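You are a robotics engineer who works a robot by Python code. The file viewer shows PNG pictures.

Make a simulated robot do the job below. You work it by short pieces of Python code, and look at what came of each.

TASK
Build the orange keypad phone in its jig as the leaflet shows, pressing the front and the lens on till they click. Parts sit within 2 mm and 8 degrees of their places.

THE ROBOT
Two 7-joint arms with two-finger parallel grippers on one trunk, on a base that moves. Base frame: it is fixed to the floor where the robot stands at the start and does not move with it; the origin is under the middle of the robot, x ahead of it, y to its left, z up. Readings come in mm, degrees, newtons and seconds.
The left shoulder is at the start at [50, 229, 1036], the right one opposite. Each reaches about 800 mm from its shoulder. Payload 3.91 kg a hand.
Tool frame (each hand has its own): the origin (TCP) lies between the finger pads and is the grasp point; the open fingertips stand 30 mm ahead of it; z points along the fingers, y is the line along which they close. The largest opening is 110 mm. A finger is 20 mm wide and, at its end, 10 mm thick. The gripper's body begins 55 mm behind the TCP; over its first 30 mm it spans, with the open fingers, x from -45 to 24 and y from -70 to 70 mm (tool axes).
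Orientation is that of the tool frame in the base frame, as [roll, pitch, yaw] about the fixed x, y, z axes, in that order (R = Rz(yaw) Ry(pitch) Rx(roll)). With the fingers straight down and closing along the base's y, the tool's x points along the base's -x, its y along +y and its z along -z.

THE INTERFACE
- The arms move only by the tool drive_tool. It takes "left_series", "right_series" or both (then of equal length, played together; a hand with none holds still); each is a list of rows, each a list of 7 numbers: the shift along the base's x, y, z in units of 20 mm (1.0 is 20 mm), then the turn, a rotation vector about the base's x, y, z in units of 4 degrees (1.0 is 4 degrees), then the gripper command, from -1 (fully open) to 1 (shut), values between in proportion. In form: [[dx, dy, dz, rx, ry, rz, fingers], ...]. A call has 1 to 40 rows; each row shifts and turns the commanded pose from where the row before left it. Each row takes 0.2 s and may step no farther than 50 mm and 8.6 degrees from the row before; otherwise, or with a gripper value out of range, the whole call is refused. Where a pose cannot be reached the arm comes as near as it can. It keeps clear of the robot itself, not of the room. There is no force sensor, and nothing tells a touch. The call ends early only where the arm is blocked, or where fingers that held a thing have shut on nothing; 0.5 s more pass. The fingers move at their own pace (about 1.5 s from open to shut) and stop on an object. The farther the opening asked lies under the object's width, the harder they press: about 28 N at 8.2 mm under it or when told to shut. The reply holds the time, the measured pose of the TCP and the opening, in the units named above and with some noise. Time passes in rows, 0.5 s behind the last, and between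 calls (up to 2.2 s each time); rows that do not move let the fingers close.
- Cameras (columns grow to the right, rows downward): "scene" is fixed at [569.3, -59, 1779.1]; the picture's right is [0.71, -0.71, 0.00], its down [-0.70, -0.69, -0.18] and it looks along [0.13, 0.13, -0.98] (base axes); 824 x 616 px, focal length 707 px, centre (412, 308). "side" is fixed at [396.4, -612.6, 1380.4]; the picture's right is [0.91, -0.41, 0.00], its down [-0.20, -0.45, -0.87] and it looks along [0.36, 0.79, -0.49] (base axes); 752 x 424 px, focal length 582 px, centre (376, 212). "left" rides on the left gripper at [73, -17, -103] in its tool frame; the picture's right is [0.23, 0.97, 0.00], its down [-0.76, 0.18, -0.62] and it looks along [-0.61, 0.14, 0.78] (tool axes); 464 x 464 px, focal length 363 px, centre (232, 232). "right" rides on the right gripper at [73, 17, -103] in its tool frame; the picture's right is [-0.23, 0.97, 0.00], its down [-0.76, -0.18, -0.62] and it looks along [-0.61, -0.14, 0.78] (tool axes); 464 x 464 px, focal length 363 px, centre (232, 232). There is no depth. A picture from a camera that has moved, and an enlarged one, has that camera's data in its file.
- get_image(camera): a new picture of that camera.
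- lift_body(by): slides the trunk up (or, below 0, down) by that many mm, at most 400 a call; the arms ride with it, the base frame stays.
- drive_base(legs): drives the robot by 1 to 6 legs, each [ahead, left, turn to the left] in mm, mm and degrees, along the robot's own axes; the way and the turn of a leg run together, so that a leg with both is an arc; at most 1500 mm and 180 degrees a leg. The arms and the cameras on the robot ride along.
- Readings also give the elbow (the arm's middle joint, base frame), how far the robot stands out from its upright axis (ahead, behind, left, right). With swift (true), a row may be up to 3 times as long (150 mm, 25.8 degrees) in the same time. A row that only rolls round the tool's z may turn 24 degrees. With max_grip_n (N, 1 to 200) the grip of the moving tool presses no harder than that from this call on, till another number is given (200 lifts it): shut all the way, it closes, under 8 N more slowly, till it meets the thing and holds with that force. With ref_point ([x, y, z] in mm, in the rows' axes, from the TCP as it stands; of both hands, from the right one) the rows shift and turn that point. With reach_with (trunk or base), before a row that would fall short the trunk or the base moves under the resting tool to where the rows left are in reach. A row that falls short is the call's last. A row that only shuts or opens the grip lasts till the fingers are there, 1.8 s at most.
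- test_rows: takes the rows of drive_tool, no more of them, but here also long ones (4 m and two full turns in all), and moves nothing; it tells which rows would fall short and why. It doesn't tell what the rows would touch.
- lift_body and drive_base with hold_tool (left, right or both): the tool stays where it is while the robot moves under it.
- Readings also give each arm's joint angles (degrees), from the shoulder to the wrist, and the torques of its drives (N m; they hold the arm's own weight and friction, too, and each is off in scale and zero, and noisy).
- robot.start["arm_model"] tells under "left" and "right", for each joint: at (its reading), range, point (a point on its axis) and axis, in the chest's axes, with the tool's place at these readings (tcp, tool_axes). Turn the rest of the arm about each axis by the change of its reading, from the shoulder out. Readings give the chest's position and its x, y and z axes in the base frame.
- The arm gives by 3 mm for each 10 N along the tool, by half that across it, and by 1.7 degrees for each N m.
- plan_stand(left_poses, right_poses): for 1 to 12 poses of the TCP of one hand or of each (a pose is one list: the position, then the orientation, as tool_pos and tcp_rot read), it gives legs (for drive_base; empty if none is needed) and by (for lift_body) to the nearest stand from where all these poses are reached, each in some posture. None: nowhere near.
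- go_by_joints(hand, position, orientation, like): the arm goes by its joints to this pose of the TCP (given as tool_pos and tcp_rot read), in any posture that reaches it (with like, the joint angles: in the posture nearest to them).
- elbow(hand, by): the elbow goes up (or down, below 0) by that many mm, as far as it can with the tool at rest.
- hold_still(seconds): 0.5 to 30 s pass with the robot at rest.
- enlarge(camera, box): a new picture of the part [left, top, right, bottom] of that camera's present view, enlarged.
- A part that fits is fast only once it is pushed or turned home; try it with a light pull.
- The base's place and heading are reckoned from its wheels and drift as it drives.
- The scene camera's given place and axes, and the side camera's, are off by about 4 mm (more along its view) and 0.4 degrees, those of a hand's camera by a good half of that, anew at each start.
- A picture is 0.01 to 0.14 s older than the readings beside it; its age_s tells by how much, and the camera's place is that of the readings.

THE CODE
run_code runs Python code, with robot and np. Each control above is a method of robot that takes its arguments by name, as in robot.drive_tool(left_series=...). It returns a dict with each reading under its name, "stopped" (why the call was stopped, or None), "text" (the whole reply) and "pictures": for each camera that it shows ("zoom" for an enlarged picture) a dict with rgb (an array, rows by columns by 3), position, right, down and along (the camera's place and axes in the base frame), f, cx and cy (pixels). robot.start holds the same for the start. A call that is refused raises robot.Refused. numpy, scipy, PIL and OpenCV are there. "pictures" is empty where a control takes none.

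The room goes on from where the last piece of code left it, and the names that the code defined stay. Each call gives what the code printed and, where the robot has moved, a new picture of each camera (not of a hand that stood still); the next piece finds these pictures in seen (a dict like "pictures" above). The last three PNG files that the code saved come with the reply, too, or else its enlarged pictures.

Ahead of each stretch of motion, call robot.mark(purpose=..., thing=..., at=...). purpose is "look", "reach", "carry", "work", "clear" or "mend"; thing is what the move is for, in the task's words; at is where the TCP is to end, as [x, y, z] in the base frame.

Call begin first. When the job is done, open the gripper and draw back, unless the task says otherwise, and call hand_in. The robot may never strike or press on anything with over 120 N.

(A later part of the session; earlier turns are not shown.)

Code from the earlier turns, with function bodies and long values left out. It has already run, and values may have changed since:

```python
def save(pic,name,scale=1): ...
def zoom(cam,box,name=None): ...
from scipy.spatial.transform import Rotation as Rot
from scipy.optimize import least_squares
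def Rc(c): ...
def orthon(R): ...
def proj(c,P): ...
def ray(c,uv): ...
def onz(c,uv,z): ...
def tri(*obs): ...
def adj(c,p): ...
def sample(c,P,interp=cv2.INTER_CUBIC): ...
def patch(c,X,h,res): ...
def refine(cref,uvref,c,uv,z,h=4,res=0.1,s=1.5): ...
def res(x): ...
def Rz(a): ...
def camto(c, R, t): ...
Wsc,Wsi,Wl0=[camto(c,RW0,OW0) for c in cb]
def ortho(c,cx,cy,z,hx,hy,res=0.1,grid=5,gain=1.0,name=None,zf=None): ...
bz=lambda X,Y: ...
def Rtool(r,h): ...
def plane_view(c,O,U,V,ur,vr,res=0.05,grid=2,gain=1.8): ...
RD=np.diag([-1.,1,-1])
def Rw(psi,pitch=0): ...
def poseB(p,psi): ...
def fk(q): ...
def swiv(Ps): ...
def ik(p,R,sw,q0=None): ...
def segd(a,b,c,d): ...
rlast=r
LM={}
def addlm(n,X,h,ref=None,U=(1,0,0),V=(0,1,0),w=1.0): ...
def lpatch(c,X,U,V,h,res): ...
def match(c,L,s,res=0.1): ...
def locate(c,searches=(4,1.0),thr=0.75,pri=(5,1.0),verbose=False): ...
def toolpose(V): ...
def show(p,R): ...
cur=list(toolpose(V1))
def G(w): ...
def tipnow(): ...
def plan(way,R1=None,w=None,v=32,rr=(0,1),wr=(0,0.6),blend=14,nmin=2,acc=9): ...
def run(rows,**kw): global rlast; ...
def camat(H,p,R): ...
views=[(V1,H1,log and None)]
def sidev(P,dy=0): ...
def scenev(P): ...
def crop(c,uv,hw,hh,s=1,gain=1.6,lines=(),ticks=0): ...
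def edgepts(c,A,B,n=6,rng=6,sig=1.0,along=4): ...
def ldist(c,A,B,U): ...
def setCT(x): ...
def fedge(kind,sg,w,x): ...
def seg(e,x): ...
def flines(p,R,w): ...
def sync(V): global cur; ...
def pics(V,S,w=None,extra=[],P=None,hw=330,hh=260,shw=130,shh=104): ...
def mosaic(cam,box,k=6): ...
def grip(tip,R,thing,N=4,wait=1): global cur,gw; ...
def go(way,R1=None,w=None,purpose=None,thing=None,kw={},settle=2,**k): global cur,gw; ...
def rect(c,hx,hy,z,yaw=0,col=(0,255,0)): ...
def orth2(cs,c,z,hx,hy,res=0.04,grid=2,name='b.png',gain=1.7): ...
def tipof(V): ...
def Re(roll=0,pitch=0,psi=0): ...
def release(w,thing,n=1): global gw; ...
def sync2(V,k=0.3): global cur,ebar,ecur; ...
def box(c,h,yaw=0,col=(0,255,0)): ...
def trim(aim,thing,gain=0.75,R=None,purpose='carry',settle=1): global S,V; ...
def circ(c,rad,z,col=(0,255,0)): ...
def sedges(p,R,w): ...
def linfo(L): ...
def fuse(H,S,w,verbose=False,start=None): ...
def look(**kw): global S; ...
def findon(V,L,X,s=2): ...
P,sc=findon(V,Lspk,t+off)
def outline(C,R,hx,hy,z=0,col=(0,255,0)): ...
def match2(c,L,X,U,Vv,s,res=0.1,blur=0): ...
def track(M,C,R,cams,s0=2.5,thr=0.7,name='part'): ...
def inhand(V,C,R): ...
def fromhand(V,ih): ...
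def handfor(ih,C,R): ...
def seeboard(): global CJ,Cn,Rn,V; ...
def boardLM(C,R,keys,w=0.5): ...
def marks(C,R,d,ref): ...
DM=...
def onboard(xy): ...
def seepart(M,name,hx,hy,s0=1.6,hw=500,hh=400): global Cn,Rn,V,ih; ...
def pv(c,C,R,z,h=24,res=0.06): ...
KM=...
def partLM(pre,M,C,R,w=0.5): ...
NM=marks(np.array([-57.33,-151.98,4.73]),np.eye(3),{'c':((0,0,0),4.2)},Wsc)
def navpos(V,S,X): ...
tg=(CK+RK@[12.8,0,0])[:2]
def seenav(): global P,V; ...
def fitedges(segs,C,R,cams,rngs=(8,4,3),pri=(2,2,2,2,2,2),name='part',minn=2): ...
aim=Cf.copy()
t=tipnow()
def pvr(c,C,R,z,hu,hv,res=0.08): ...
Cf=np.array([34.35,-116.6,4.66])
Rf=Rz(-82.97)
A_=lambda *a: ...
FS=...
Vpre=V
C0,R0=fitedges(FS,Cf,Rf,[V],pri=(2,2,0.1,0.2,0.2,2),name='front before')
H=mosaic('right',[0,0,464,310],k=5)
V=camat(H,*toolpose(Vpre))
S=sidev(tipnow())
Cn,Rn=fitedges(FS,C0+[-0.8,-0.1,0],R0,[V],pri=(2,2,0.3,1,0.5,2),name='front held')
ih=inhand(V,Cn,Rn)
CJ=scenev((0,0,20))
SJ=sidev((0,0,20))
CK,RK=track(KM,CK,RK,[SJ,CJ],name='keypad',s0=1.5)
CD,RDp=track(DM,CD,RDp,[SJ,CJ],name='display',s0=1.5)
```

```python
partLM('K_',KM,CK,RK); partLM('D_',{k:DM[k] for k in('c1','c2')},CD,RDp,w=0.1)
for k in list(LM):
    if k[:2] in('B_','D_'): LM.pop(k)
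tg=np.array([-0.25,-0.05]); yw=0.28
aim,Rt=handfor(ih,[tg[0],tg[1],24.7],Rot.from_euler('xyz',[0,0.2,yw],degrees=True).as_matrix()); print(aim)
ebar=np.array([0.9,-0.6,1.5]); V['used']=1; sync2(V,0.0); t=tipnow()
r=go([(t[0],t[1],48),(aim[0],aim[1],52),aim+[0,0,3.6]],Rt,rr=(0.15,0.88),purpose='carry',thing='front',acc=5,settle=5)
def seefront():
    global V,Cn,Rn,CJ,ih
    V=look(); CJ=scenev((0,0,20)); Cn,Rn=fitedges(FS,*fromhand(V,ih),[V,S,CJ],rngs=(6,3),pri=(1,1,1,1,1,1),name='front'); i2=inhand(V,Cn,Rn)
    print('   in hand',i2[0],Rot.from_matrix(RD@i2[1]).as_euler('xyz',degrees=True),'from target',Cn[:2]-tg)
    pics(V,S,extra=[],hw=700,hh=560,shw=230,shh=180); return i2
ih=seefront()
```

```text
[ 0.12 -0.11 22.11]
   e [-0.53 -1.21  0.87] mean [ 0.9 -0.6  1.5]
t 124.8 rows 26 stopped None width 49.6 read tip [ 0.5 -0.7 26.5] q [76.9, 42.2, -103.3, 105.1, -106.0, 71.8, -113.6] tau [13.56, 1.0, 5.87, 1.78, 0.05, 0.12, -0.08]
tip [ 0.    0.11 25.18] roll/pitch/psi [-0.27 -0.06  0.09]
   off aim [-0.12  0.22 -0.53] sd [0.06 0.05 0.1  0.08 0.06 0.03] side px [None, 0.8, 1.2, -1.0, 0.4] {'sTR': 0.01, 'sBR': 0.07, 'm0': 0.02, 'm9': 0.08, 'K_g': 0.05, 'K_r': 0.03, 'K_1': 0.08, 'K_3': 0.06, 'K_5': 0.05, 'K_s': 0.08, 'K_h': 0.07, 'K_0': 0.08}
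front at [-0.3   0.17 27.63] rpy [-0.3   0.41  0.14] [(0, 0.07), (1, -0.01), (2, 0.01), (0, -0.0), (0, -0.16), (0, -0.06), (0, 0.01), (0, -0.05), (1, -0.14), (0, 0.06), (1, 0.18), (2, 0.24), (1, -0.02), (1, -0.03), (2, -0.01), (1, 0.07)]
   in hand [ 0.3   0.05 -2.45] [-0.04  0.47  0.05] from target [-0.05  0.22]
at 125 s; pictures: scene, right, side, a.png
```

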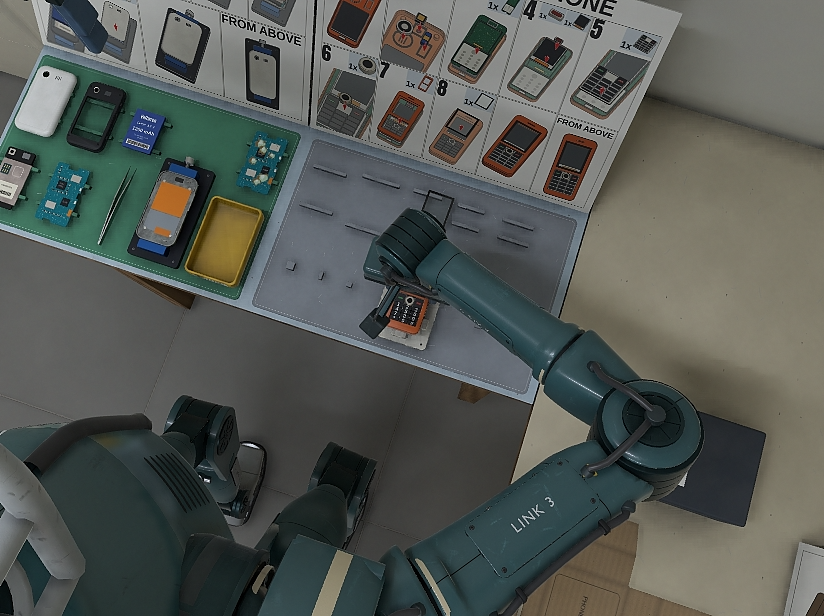

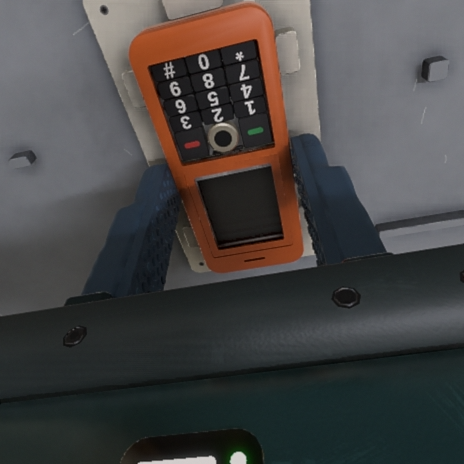

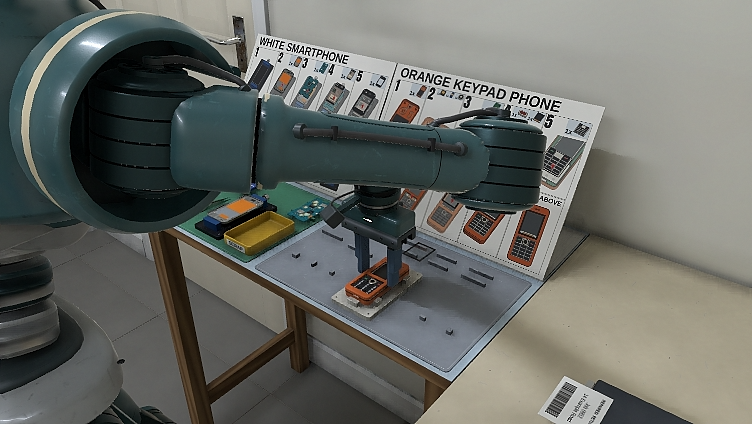

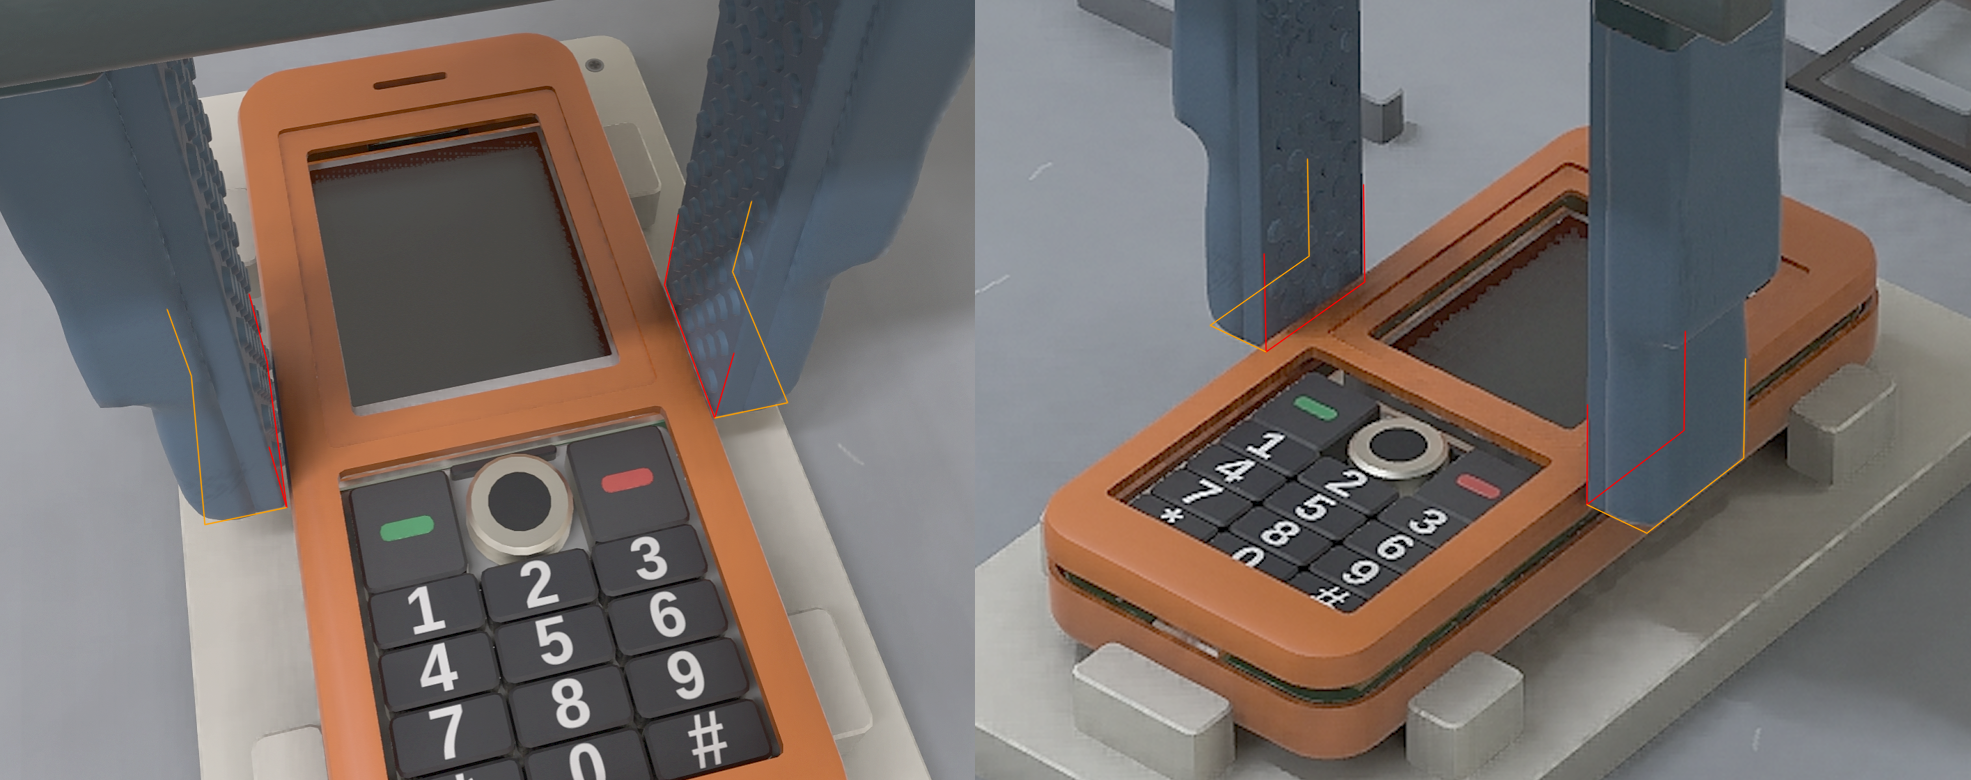

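```python
sync2(V,1.0)
r=go([tipnow()+[-0.1,-0.12,-2.9]],None,purpose='carry',thing='front',acc=1.2,settle=4)
i2=seefront()
```

```text
e [ 0.78 -0.38  0.97] mean [ 0.88 -0.56  1.39]
t 126.5 rows 8 stopped None width 49.6 read tip [ 0.1 -0.3 24.4] q [77.5, 42.0, -104.3, 105.0, -105.9, 71.1, -113.3] tau [12.44, 0.5, 5.06, 1.71, 0.14, 0.16, -0.07]
tip [-0.43  0.11 23.39] roll/pitch/psi [-0.07 -0.03  0.2 ]
   off aim [-0.33  0.12  1.1 ] sd [0.05 0.04 0.09 0.08 0.07 0.04] side px [1.1, 0.1, 0.3, -1.7, 0.1] {'sTR': 0.01, 'sBR': 0.34, 'm0': 0.05, 'm9': 0.1, 'K_g': 0.03, 'K_r': 0.09, 'K_1': 0.06, 'K_3': 0.08, 'K_5': 0.07, 'K_s': 0.06, 'K_h': 0.05, 'K_0': 0.05}
front at [-0.78  0.25 25.81] rpy [-0.36  0.37  0.19] [(0, -0.01), (1, 0.02), (2, 0.04), (0, 0.14), (0, -0.05), (0, -0.06), (0, 0.0), (0, -0.13), (1, -0.09), (0, 0.04), (0, 0.21), (1, 0.14), (2, 0.18), (1, -0.01), (1, -0.08), (2, -0.11), (1, 0.17)]
   in hand [ 0.35  0.14 -2.43] [-0.29  0.4  -0.01] from target [-0.53  0.3 ]
at 127 s; pictures: scene, side, a.png
```

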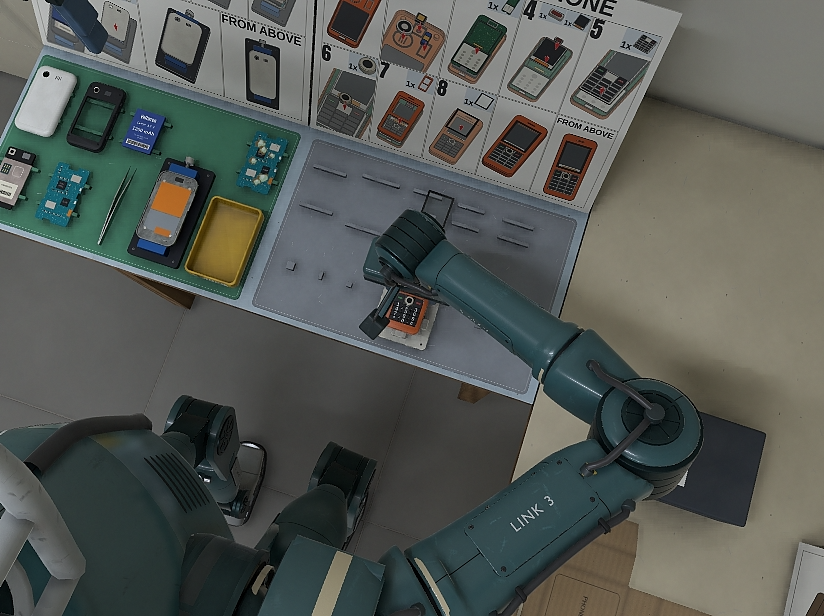

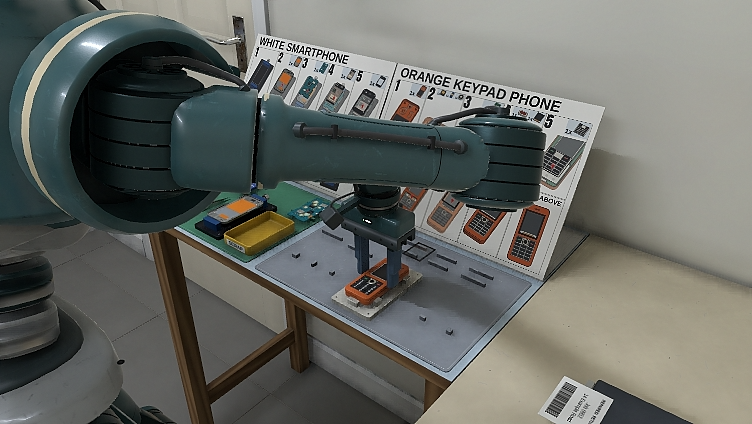

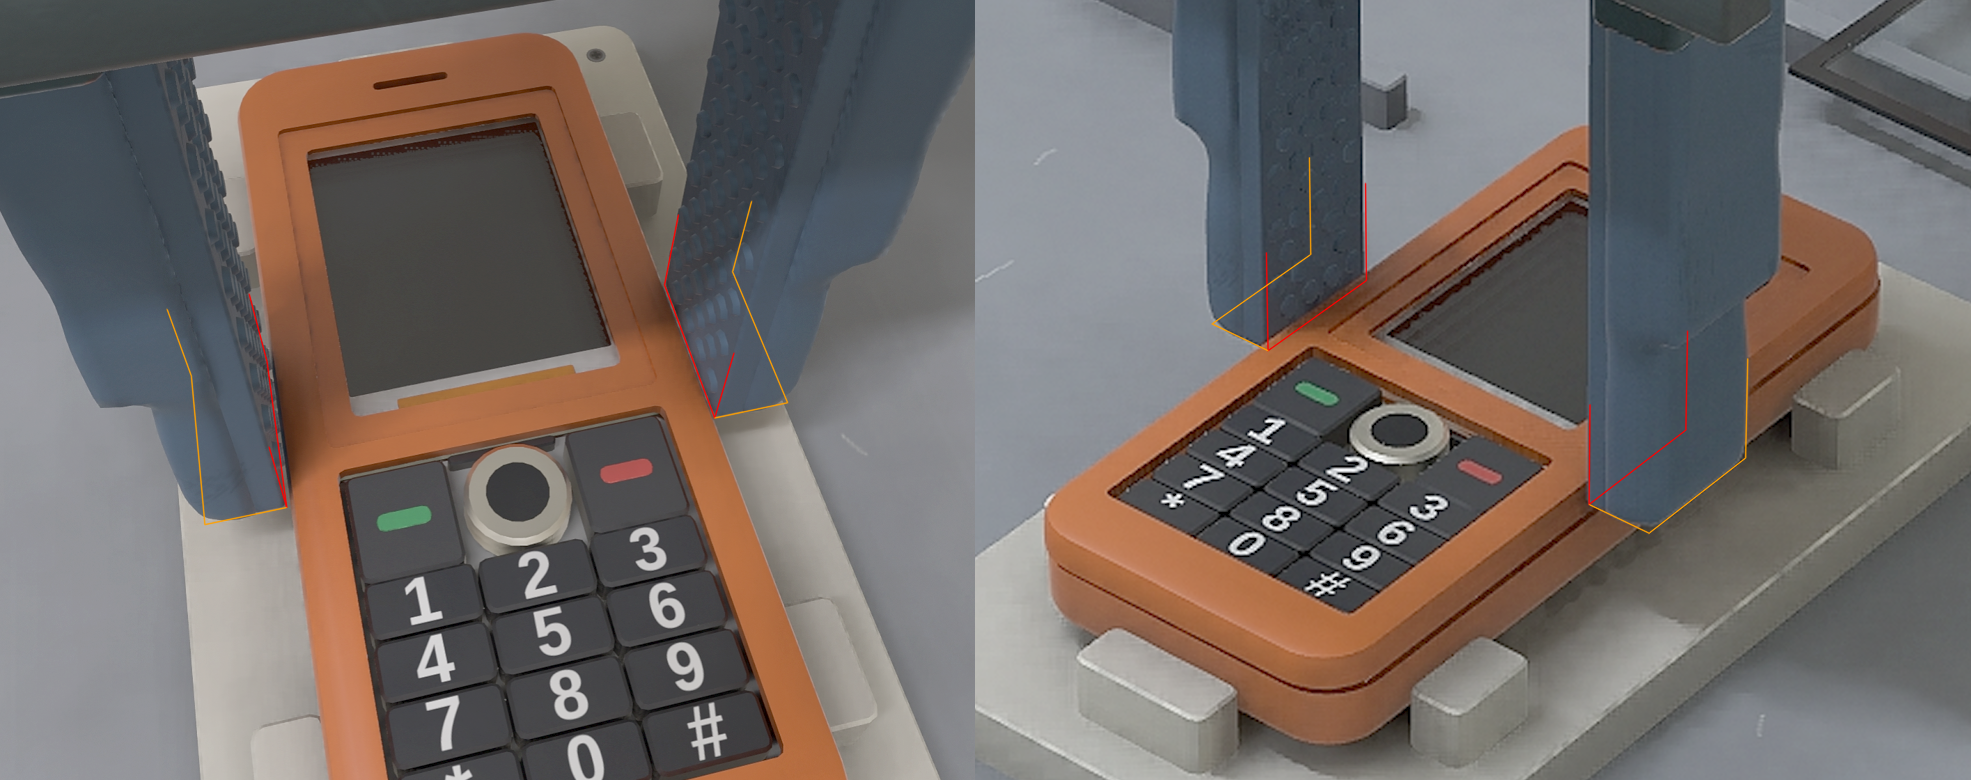

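```python
z_free=tipnow()[2]
r=go([tipnow()+[0.55,-0.25,-0.3],tipnow()+[0.6,-0.25,-5.0]],None,purpose='work',thing='front',acc=0.7,settle=3,blend=0.3)
def lookat(t,R=None):
    global S
    R=cur[1] if R is None else R
    H=mosaic('right',[0,0,464,310],k=5); S=sidev(t); V=fuse(H,S,rlast['right_width'],start=(np.array(t)-R@[0,0,30],R)); views.append(V); return V
def seefront(t):
    global V,Cn,Rn,CJ
    V=lookat(t); CJ=scenev((0,0,20)); Cn,Rn=fitedges(FS,*fromhand(V,ih),[V,S,CJ],rngs=(6,3),pri=(1,1,1,1,1,1),name='front'); i2=inhand(V,Cn,Rn)
    print('   in hand',i2[0],Rot.from_matrix(RD@i2[1]).as_euler('xyz',degrees=True)); track(KM,CK,RK,[S,CJ],name='keypad',s0=3)
    pics(V,S,extra=[],hw=700,hh=560,shw=230,shh=180); return i2
i2=seefront([0,0,22.7])
```

```text
t 128.6 rows 10 stopped None width 49.6 read tip [ 1.6 -0.4 23. ] q [77.3, 42.0, -104.2, 104.6, -105.8, 70.8, -113.9] tau [10.55, 1.28, 3.55, 0.31, -0.29, 0.03, -0.1]
tip [ 0.38 -0.1  22.09] roll/pitch/psi [ 0.08 -0.38  0.26]
   off aim [-0.12  0.17  4.8 ] sd [0.05 0.04 0.09 0.08 0.06 0.04] side px [2.1, -0.1, 1.5, -0.4, 1.3] {'sTR': 0.02, 'sBR': 0.05, 'm0': 0.05, 'm9': 0.15, 'K_g': 0.07, 'K_r': 0.01, 'K_1': 0.07, 'K_3': 0.04, 'K_5': 0.05, 'K_s': 0.1, 'K_h': 0.08, 'K_0': 0.04}
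front at [ 0.12  0.02 24.63] rpy [-0.32  0.26  0.28] [(0, 0.24), (1, -0.14), (2, -0.21), (0, 0.11), (0, -0.2), (0, -0.05), (0, -0.05), (0, 0.03), (1, -0.25), (0, 0.03), (0, 0.0), (1, 0.18), (1, -0.02), (1, -0.02), (2, -0.06), (1, 0.05)]
   in hand [ 0.24  0.12 -2.55] [-0.41  0.65  0.02]
keypad at [-27.47   0.07  25.04] rpy [0.15 0.13 0.3 ] n [8, 8] err 0.01 0.06
at 129 s; pictures: scene, side, a.png
```

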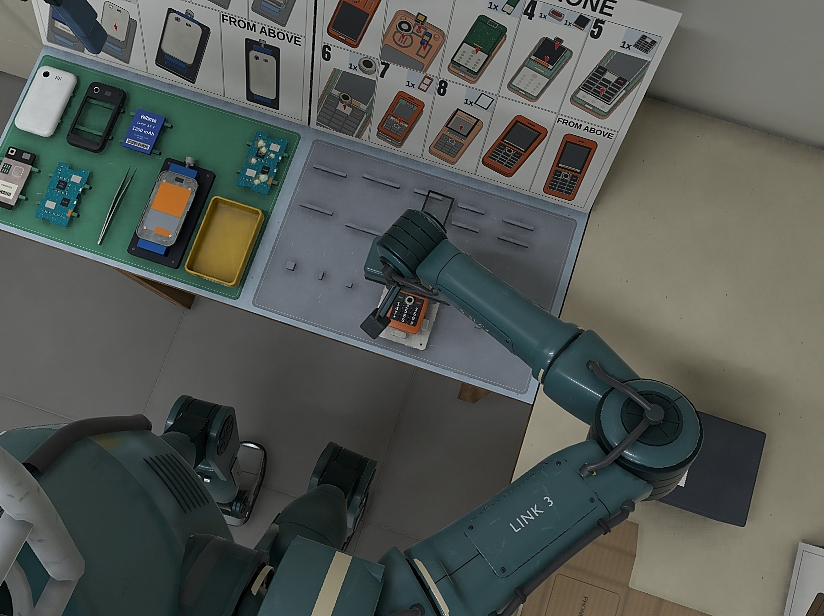

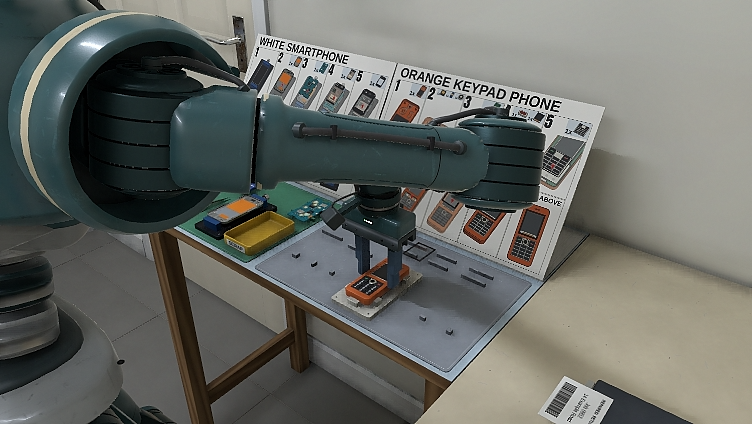

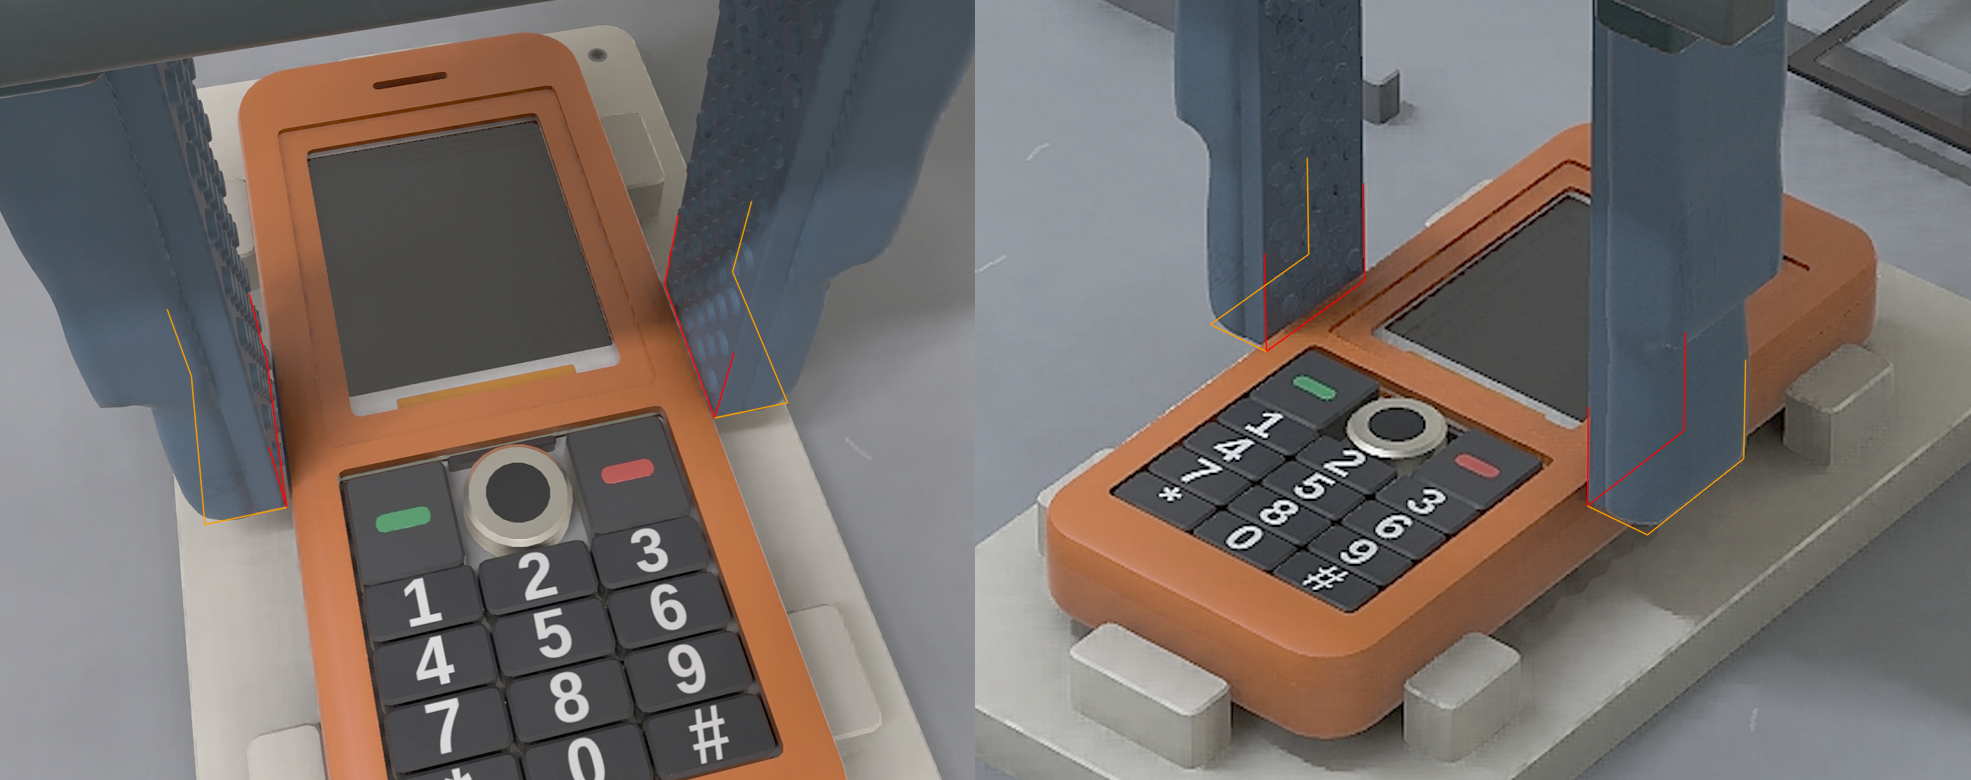

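```python
t=tipnow()
r=go([(t[0]-0.2,t[1]+0.1,23.3)],None,purpose='work',thing='front',acc=1.2,settle=3)
i2=seefront([0.2,0,23.3])
```

```text
t 130.5 rows 9 stopped None width 49.6 read tip [ 0.7  0.1 24.1] q [77.4, 42.0, -104.2, 104.9, -105.8, 71.1, -113.5] tau [12.95, 1.53, 6.05, 1.93, 0.02, 0.09, -0.07]
tip [ 0.12 -0.17 22.99] roll/pitch/psi [-0.23 -0.35  0.16]
   off aim [-0.18 -0.01 -0.31] sd [0.06 0.04 0.1  0.09 0.07 0.04] side px [None, 0.1, 1.4, -0.2, 1.5] {'sTR': 0.02, 'sBR': 0.1, 'm0': 0.05, 'm9': 0.17, 'K_g': 0.21, 'K_r': 0.17, 'K_1': 0.14, 'K_3': 0.2, 'K_5': 0.14, 'K_s': 0.08, 'K_h': 0.13, 'K_0': 0.1}
front at [-0.14 -0.09 25.55] rpy [-0.63  0.32  0.27] [(0, 0.25), (1, -0.16), (2, -0.21), (0, 0.0), (0, -0.24), (0, -0.03), (0, -0.07), (0, 0.02), (1, -0.29), (0, 0.03), (0, 0.01), (1, 0.06), (2, 0.17), (1, -0.02), (1, 0.01), (2, -0.03), (1, 0.06)]
   in hand [ 0.24  0.07 -2.56] [-0.39  0.67  0.11]
keypad at [-27.75  -0.04  26.02] rpy [-0.03  0.16  0.25] n [8, 8] err 0.01 0.05
at 131 s; pictures: scene, side, a.png
```

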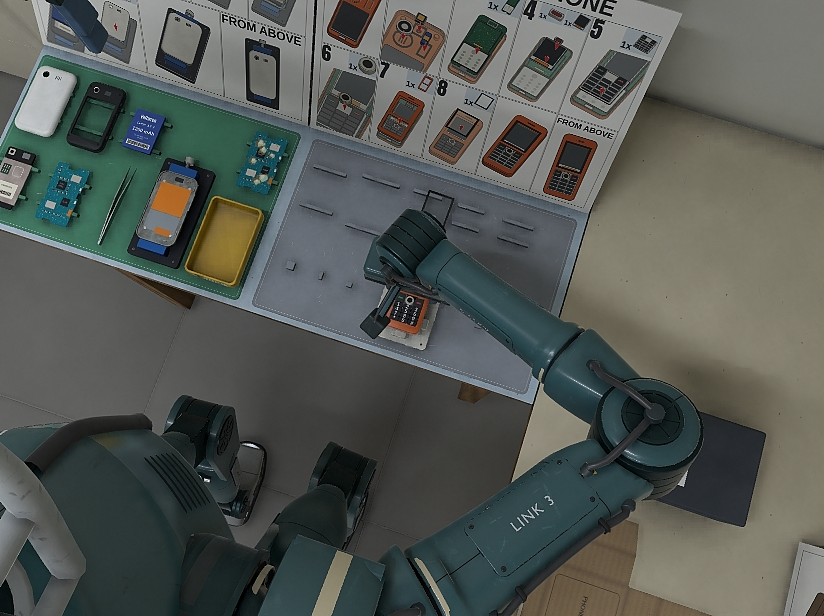

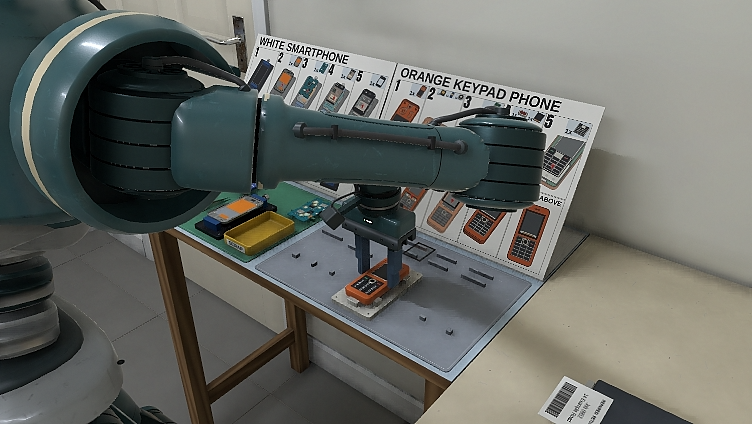

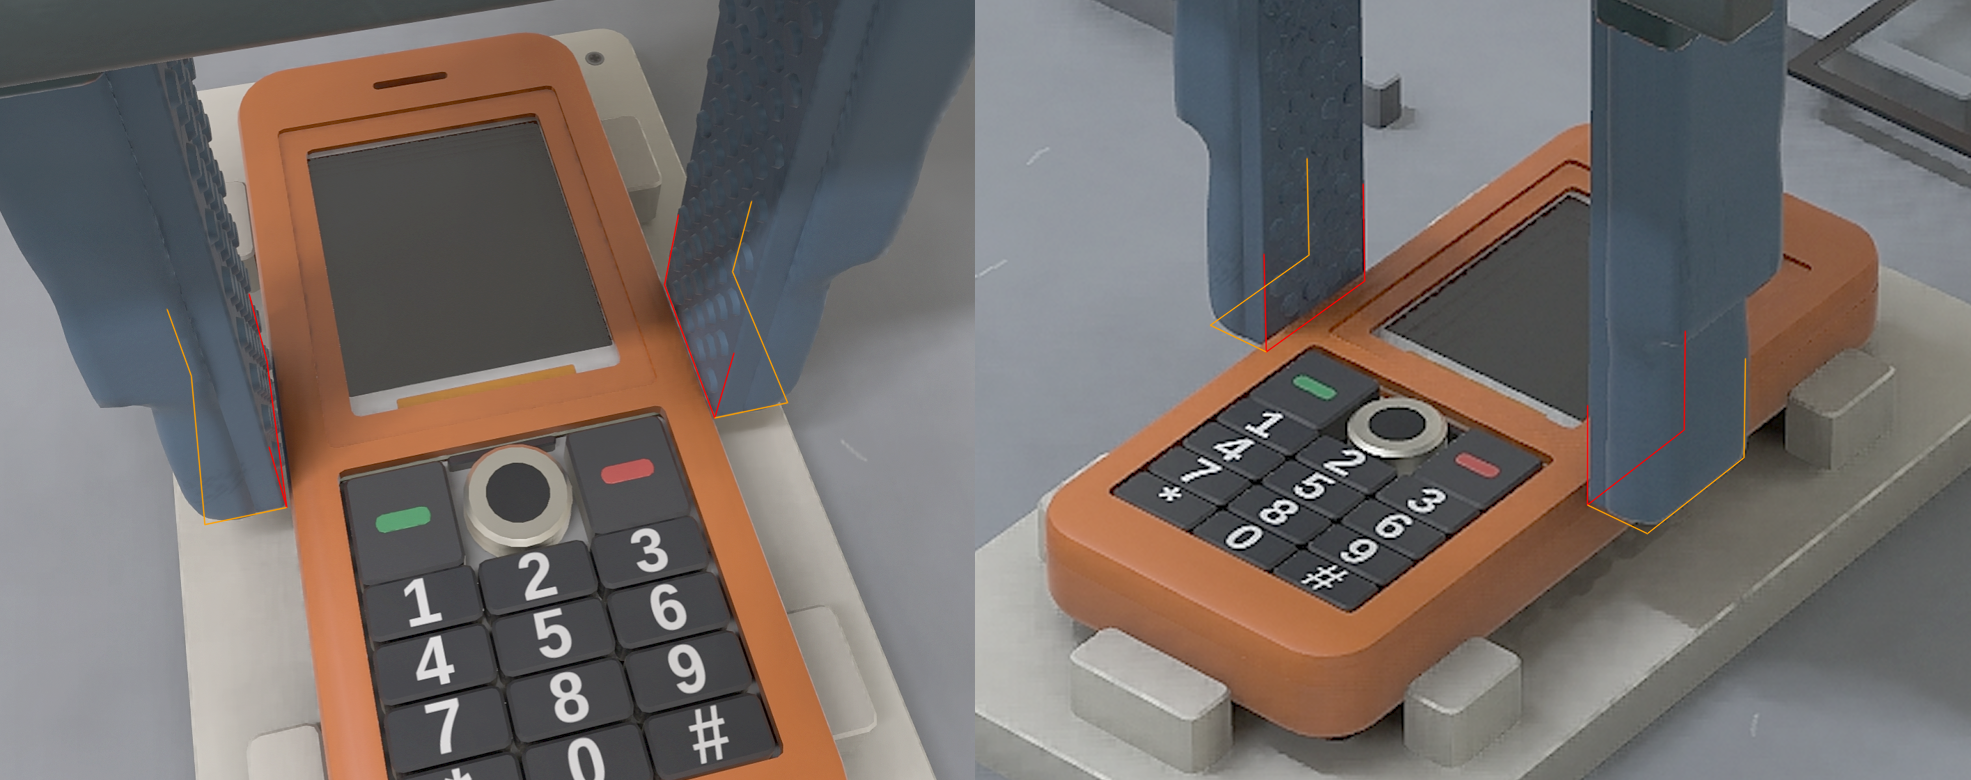

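```python
print(FS)
SL=sidev((125.2,6.8,7.9)); CL=scenev((125.2,6.8,7.9))
orth2([SL,CL],(125.2,6.8),7.9,34,34,res=0.1,grid=10)
```

```text
[(array([-47.35,  14.  ,   0.  ]), array([-47.35, -14.  ,   0.  ]), [0, 1, 2]), (array([-44. ,  19.3,   0. ]), array([-12. ,  19.3,   0. ]), [0]), (array([-45. , -24.6,   0. ]), array([-18. , -24.6,   0. ]), [0]), (array([ 22. , -24.6,   0. ]), array([ 46. , -24.6,   0. ]), [0]), (array([56.65, 14.  ,  0.  ]), array([ 56.65, -14.  ,   0.  ]), [0]), (array([-0.9, 13. , -0.8]), array([ -0.9, -13. ,  -0.8]), [0, 1]), (array([ 3. , 16.4, -0.8]), array([37. , 16.4, -0.8]), [0]), (array([-57.  ,  14.  ,  -4.66]), array([-57.  , -14.  ,  -4.66]), [0]), (array([-45. ,  24.6,   0. ]), array([-14. ,  24.6,   0. ]), [1, 2]), (array([16. , 24.6,  0. ]), array([44. , 24.6,  0. ]), [1]), (array([-44. , -19.3,   0. ]), array([-16. , -19.3,   0. ]), [1, 2]), (array([56.65, -4.  ,  0.  ]), array([ 56.65, -15.  ,   0.  ]), [1])]
at 131 s; pictures: b.png
```

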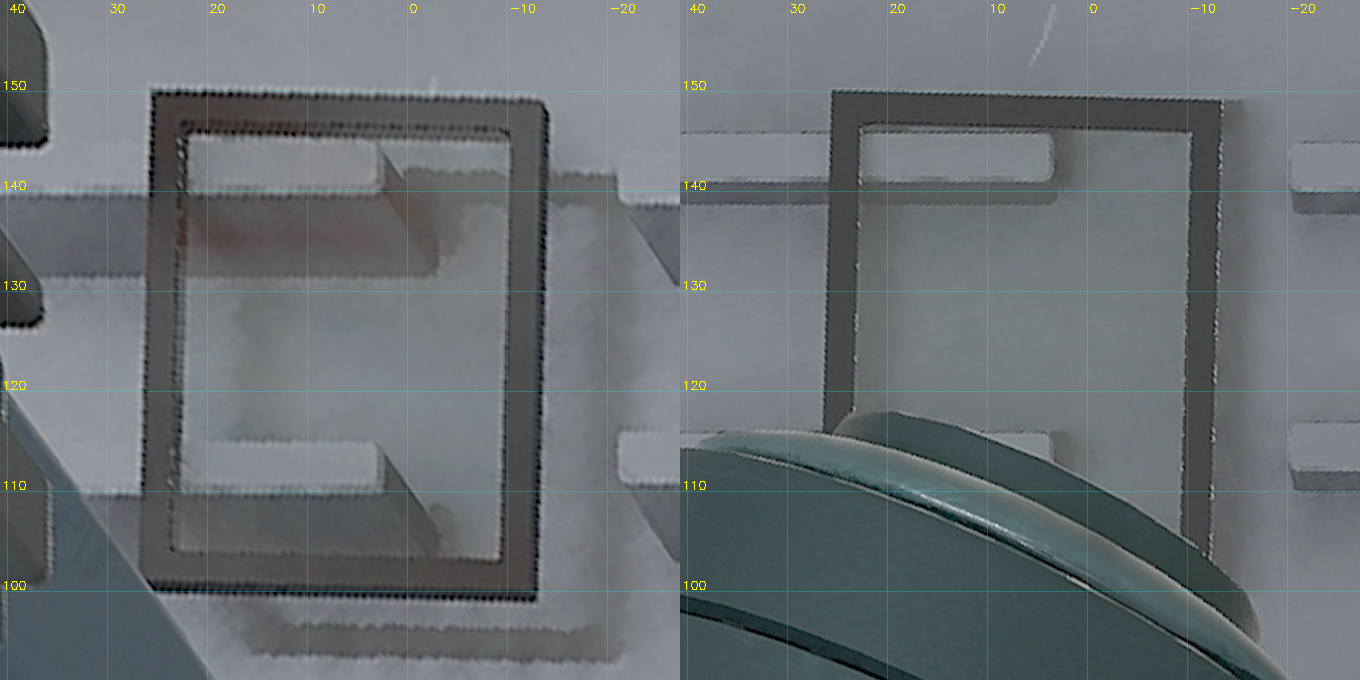

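```python
orth2([Wsc,Wsi],(125.2,15),7.9,45,60,res=0.15,grid=10)
r=robot.get_image(camera='scene')['pictures']['scene']['rgb']; save(r,'a.png')
```

```text
at 131 s; pictures: b.png, a.png
```

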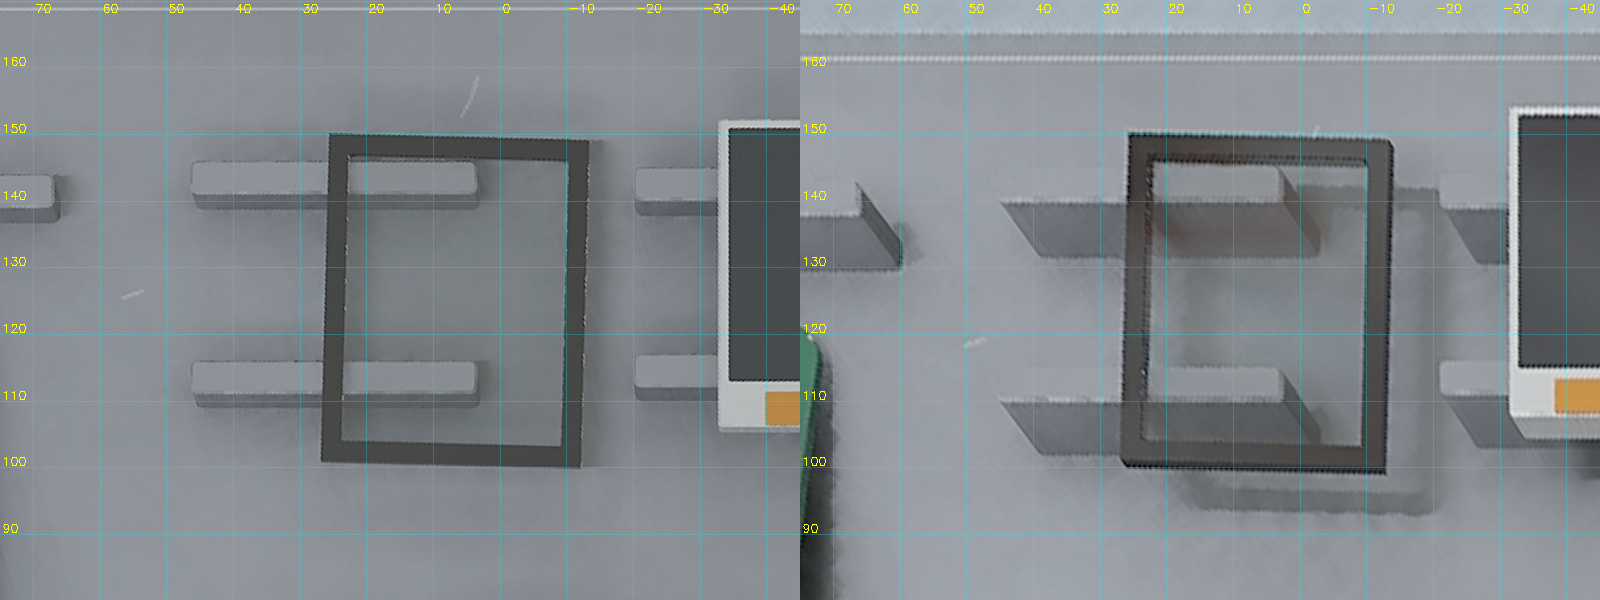

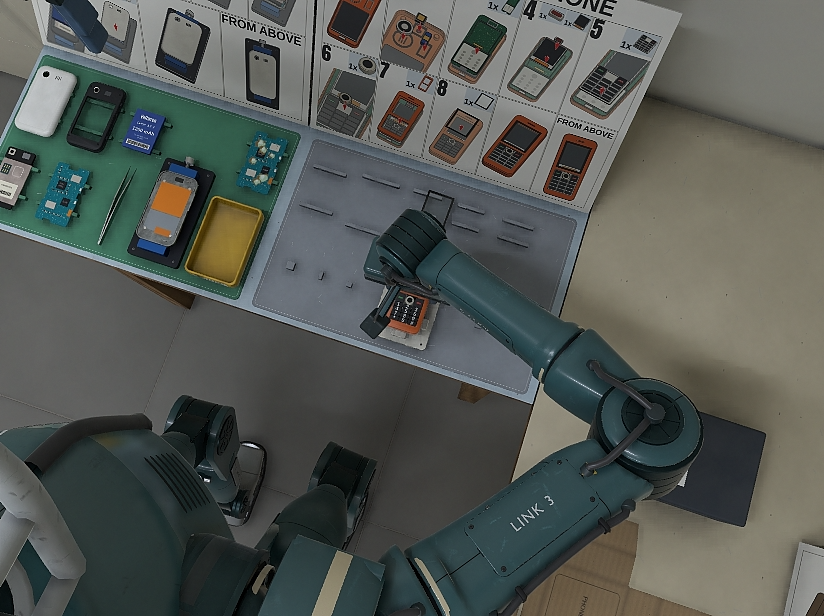

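```python
t=tipnow(); print(t)
go([t+[0,0,-1.2]],purpose='work',thing='front',acc=3,settle=1)
release(57,'front')
t=tipnow()
go([t+[0,0,22],[128.5,6.7,40],[128.5,6.7,14]],Re(0,0,-1.5),w=46,purpose='reach',thing='lens',acc=5,settle=5,rr=(0.15,0.8),wr=(0.35,0.7),blend=12)
V=look(); pics(V,S,hw=700,hh=560,shw=230,shh=180)
```

```text
[ 0.3  -0.16 23.3 ]
t 131.2 rows 3 stopped None width 49.6 read tip [ 0.5 -0.4 24.2] q [77.3, 42.0, -104.3, 104.8, -105.9, 71.0, -113.5] tau [12.26, 0.94, 5.46, 1.39, 0.15, 0.08, -0.12]
t 131.8 rows 1 stopped None width 56.7 read tip [ 0.6 -0.2 22.7] q [77.2, 42.0, -104.3, 104.7, -106.0, 70.9, -113.5] tau [13.04, 0.08, 5.85, 1.31, 0.06, 0.17, -0.06]
t 135.9 rows 20 stopped None width 47.4 read tip [128.8   5.6  17.4] q [76.3, 26.6, -99.2, 69.1, -96.6, 71.4, -134.3] tau [16.83, 1.06, 5.66, 0.76, 0.08, 0.12, -0.07]
tip [128.3    5.91  15.44] roll/pitch/psi [-0.16 -0.07 -1.26]
   off aim [-0.2  -0.79  1.44] sd [0.09 0.08 0.12 0.18 0.3  0.09] side px [-0.0, 0.3, 0.4, -0.6, 0.1] {'sTR': 0.03, 'm13': 0.02, 'm14': 0.07, 'm16': 0.04}
at 136 s; pictures: scene, right, side, a.png
```

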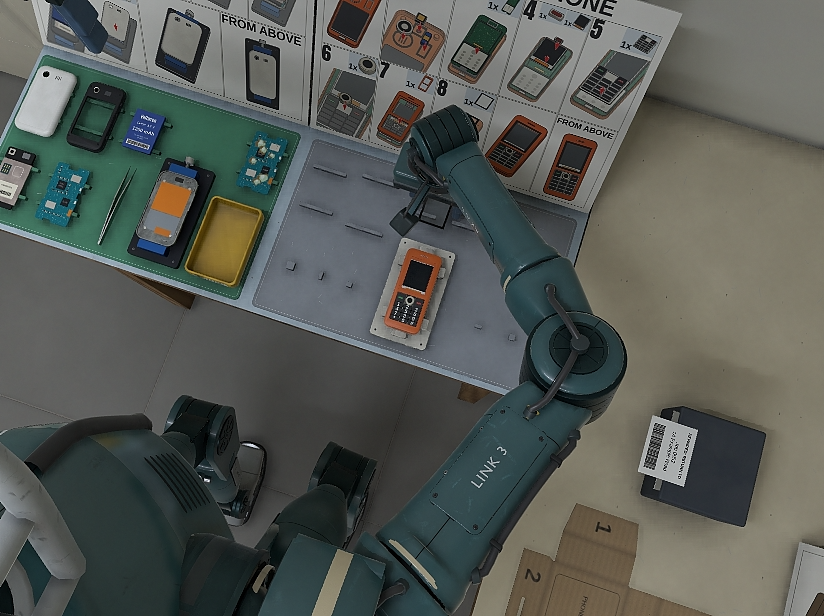

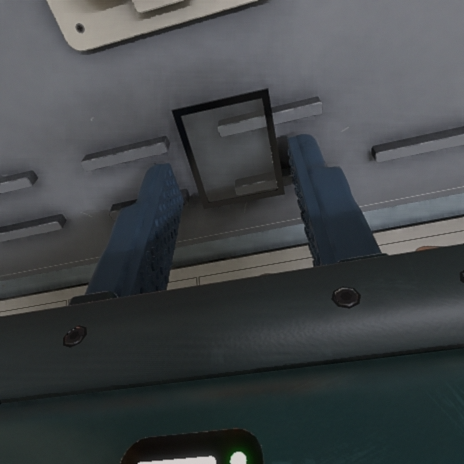

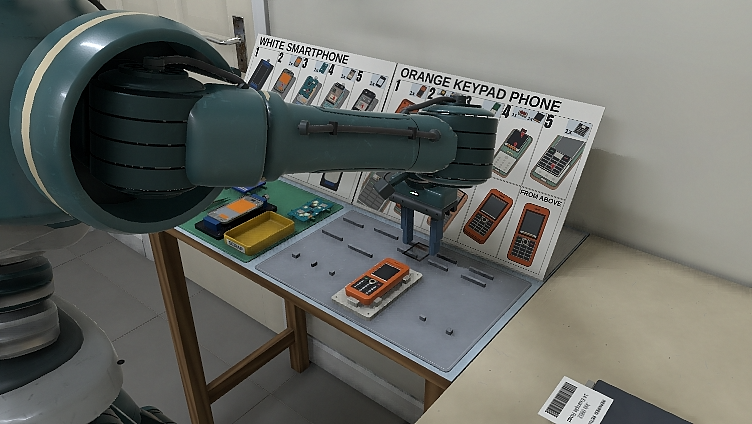

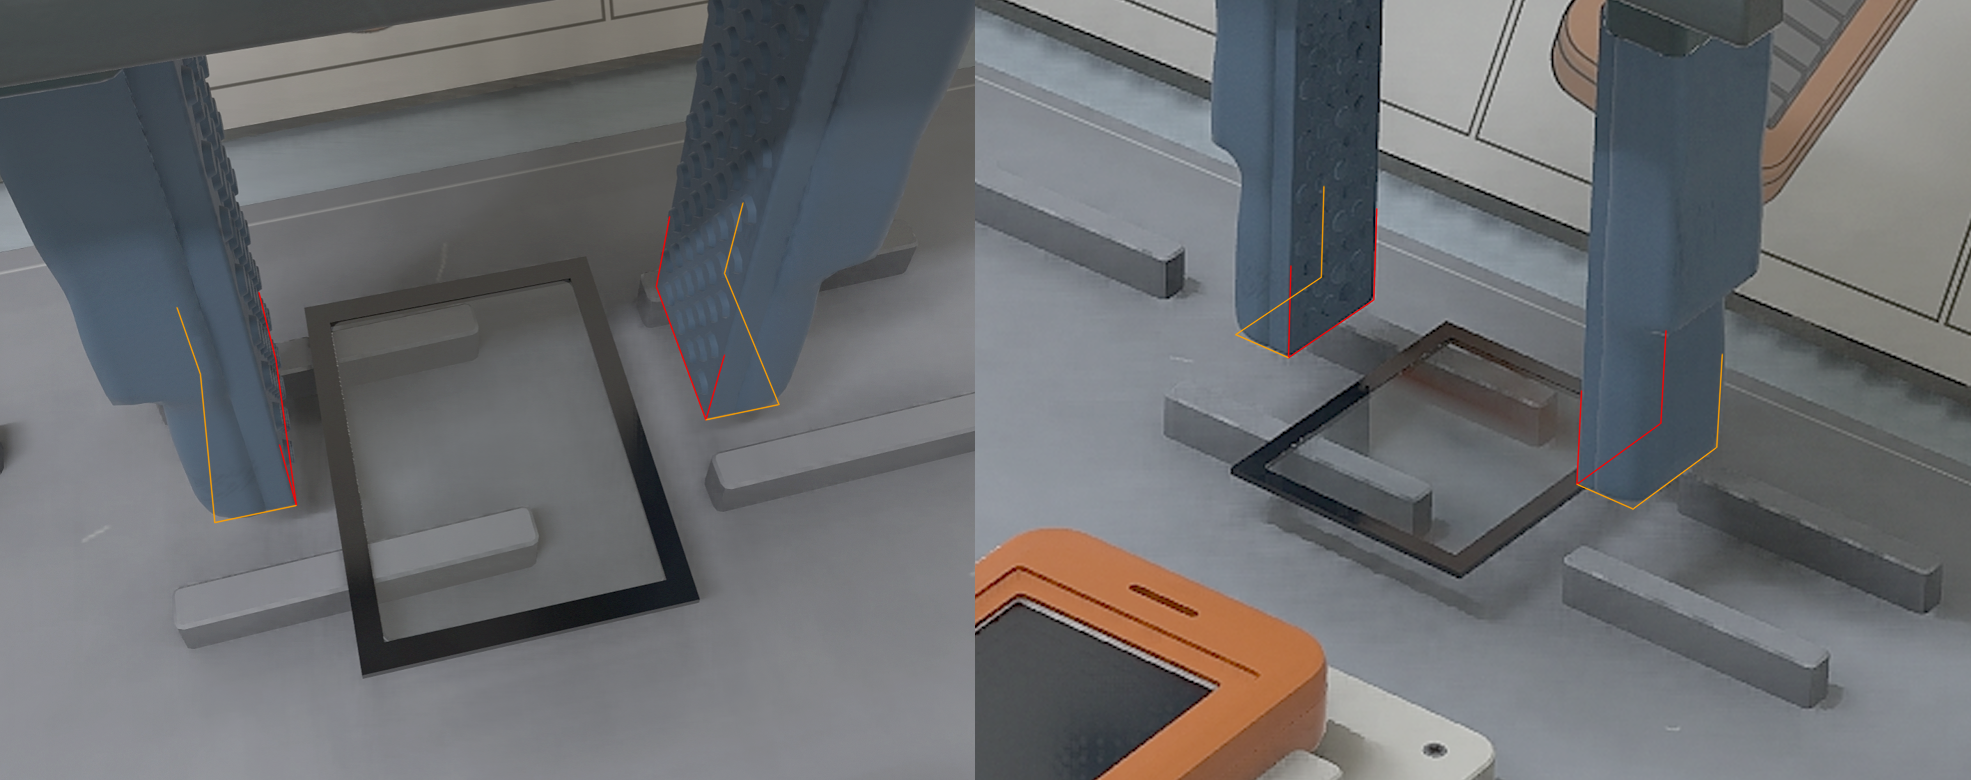

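```python
CJ=scenev((0,0,20)); SJ=sidev((0,0,22))
print(Cn,CK)
FS2=[(a,b,[i-1 for i in c if i>0]) for a,b,c in FS]
FS2+=[(np.array([-45.,-24.6,0]),np.array([44.,-24.6,0]),[1]),(np.array([56.65,14,0]),np.array([56.65,-14,0]),[1]),(np.array([16.,24.6,0]),np.array([44.,24.6,0]),[1])]
CF2,RF2=fitedges(FS2,np.array([0,0,24.7]),np.eye(3),[SJ,CJ],rngs=(8,4,3),pri=(1,1,.5,.3,.3,1),name='front')
CK2,RK2=track(KM,CK,RK,[SJ,CJ],name='keypad',s0=3)
orth2([CJ,SJ],(20,0),24.7,32,28,res=0.06,grid=10,gain=1.2)
save(ortho(V,125.2,6.8,7.9,28,24,res=0.06,grid=10,gain=1.5),'a.png')
```

```text
[-0.14 -0.09 25.55] [-28.    -0.13  25.26]
front at [ 0.06 -0.09 24.67] rpy [-0.52  0.28  0.28] [(0, -0.02), (1, 0.04), (0, -0.18), (0, 0.08), (1, -0.29), (0, -0.0), (0, -0.02), (1, 0.05), (0, 0.04), (1, 0.04), (1, -0.02), (1, -0.18)]
keypad at [-27.83  -0.13  25.25] rpy [0.08 0.08 0.27] n [8, 8] err 0.01 0.06
at 136 s; pictures: b.png, a.png
```

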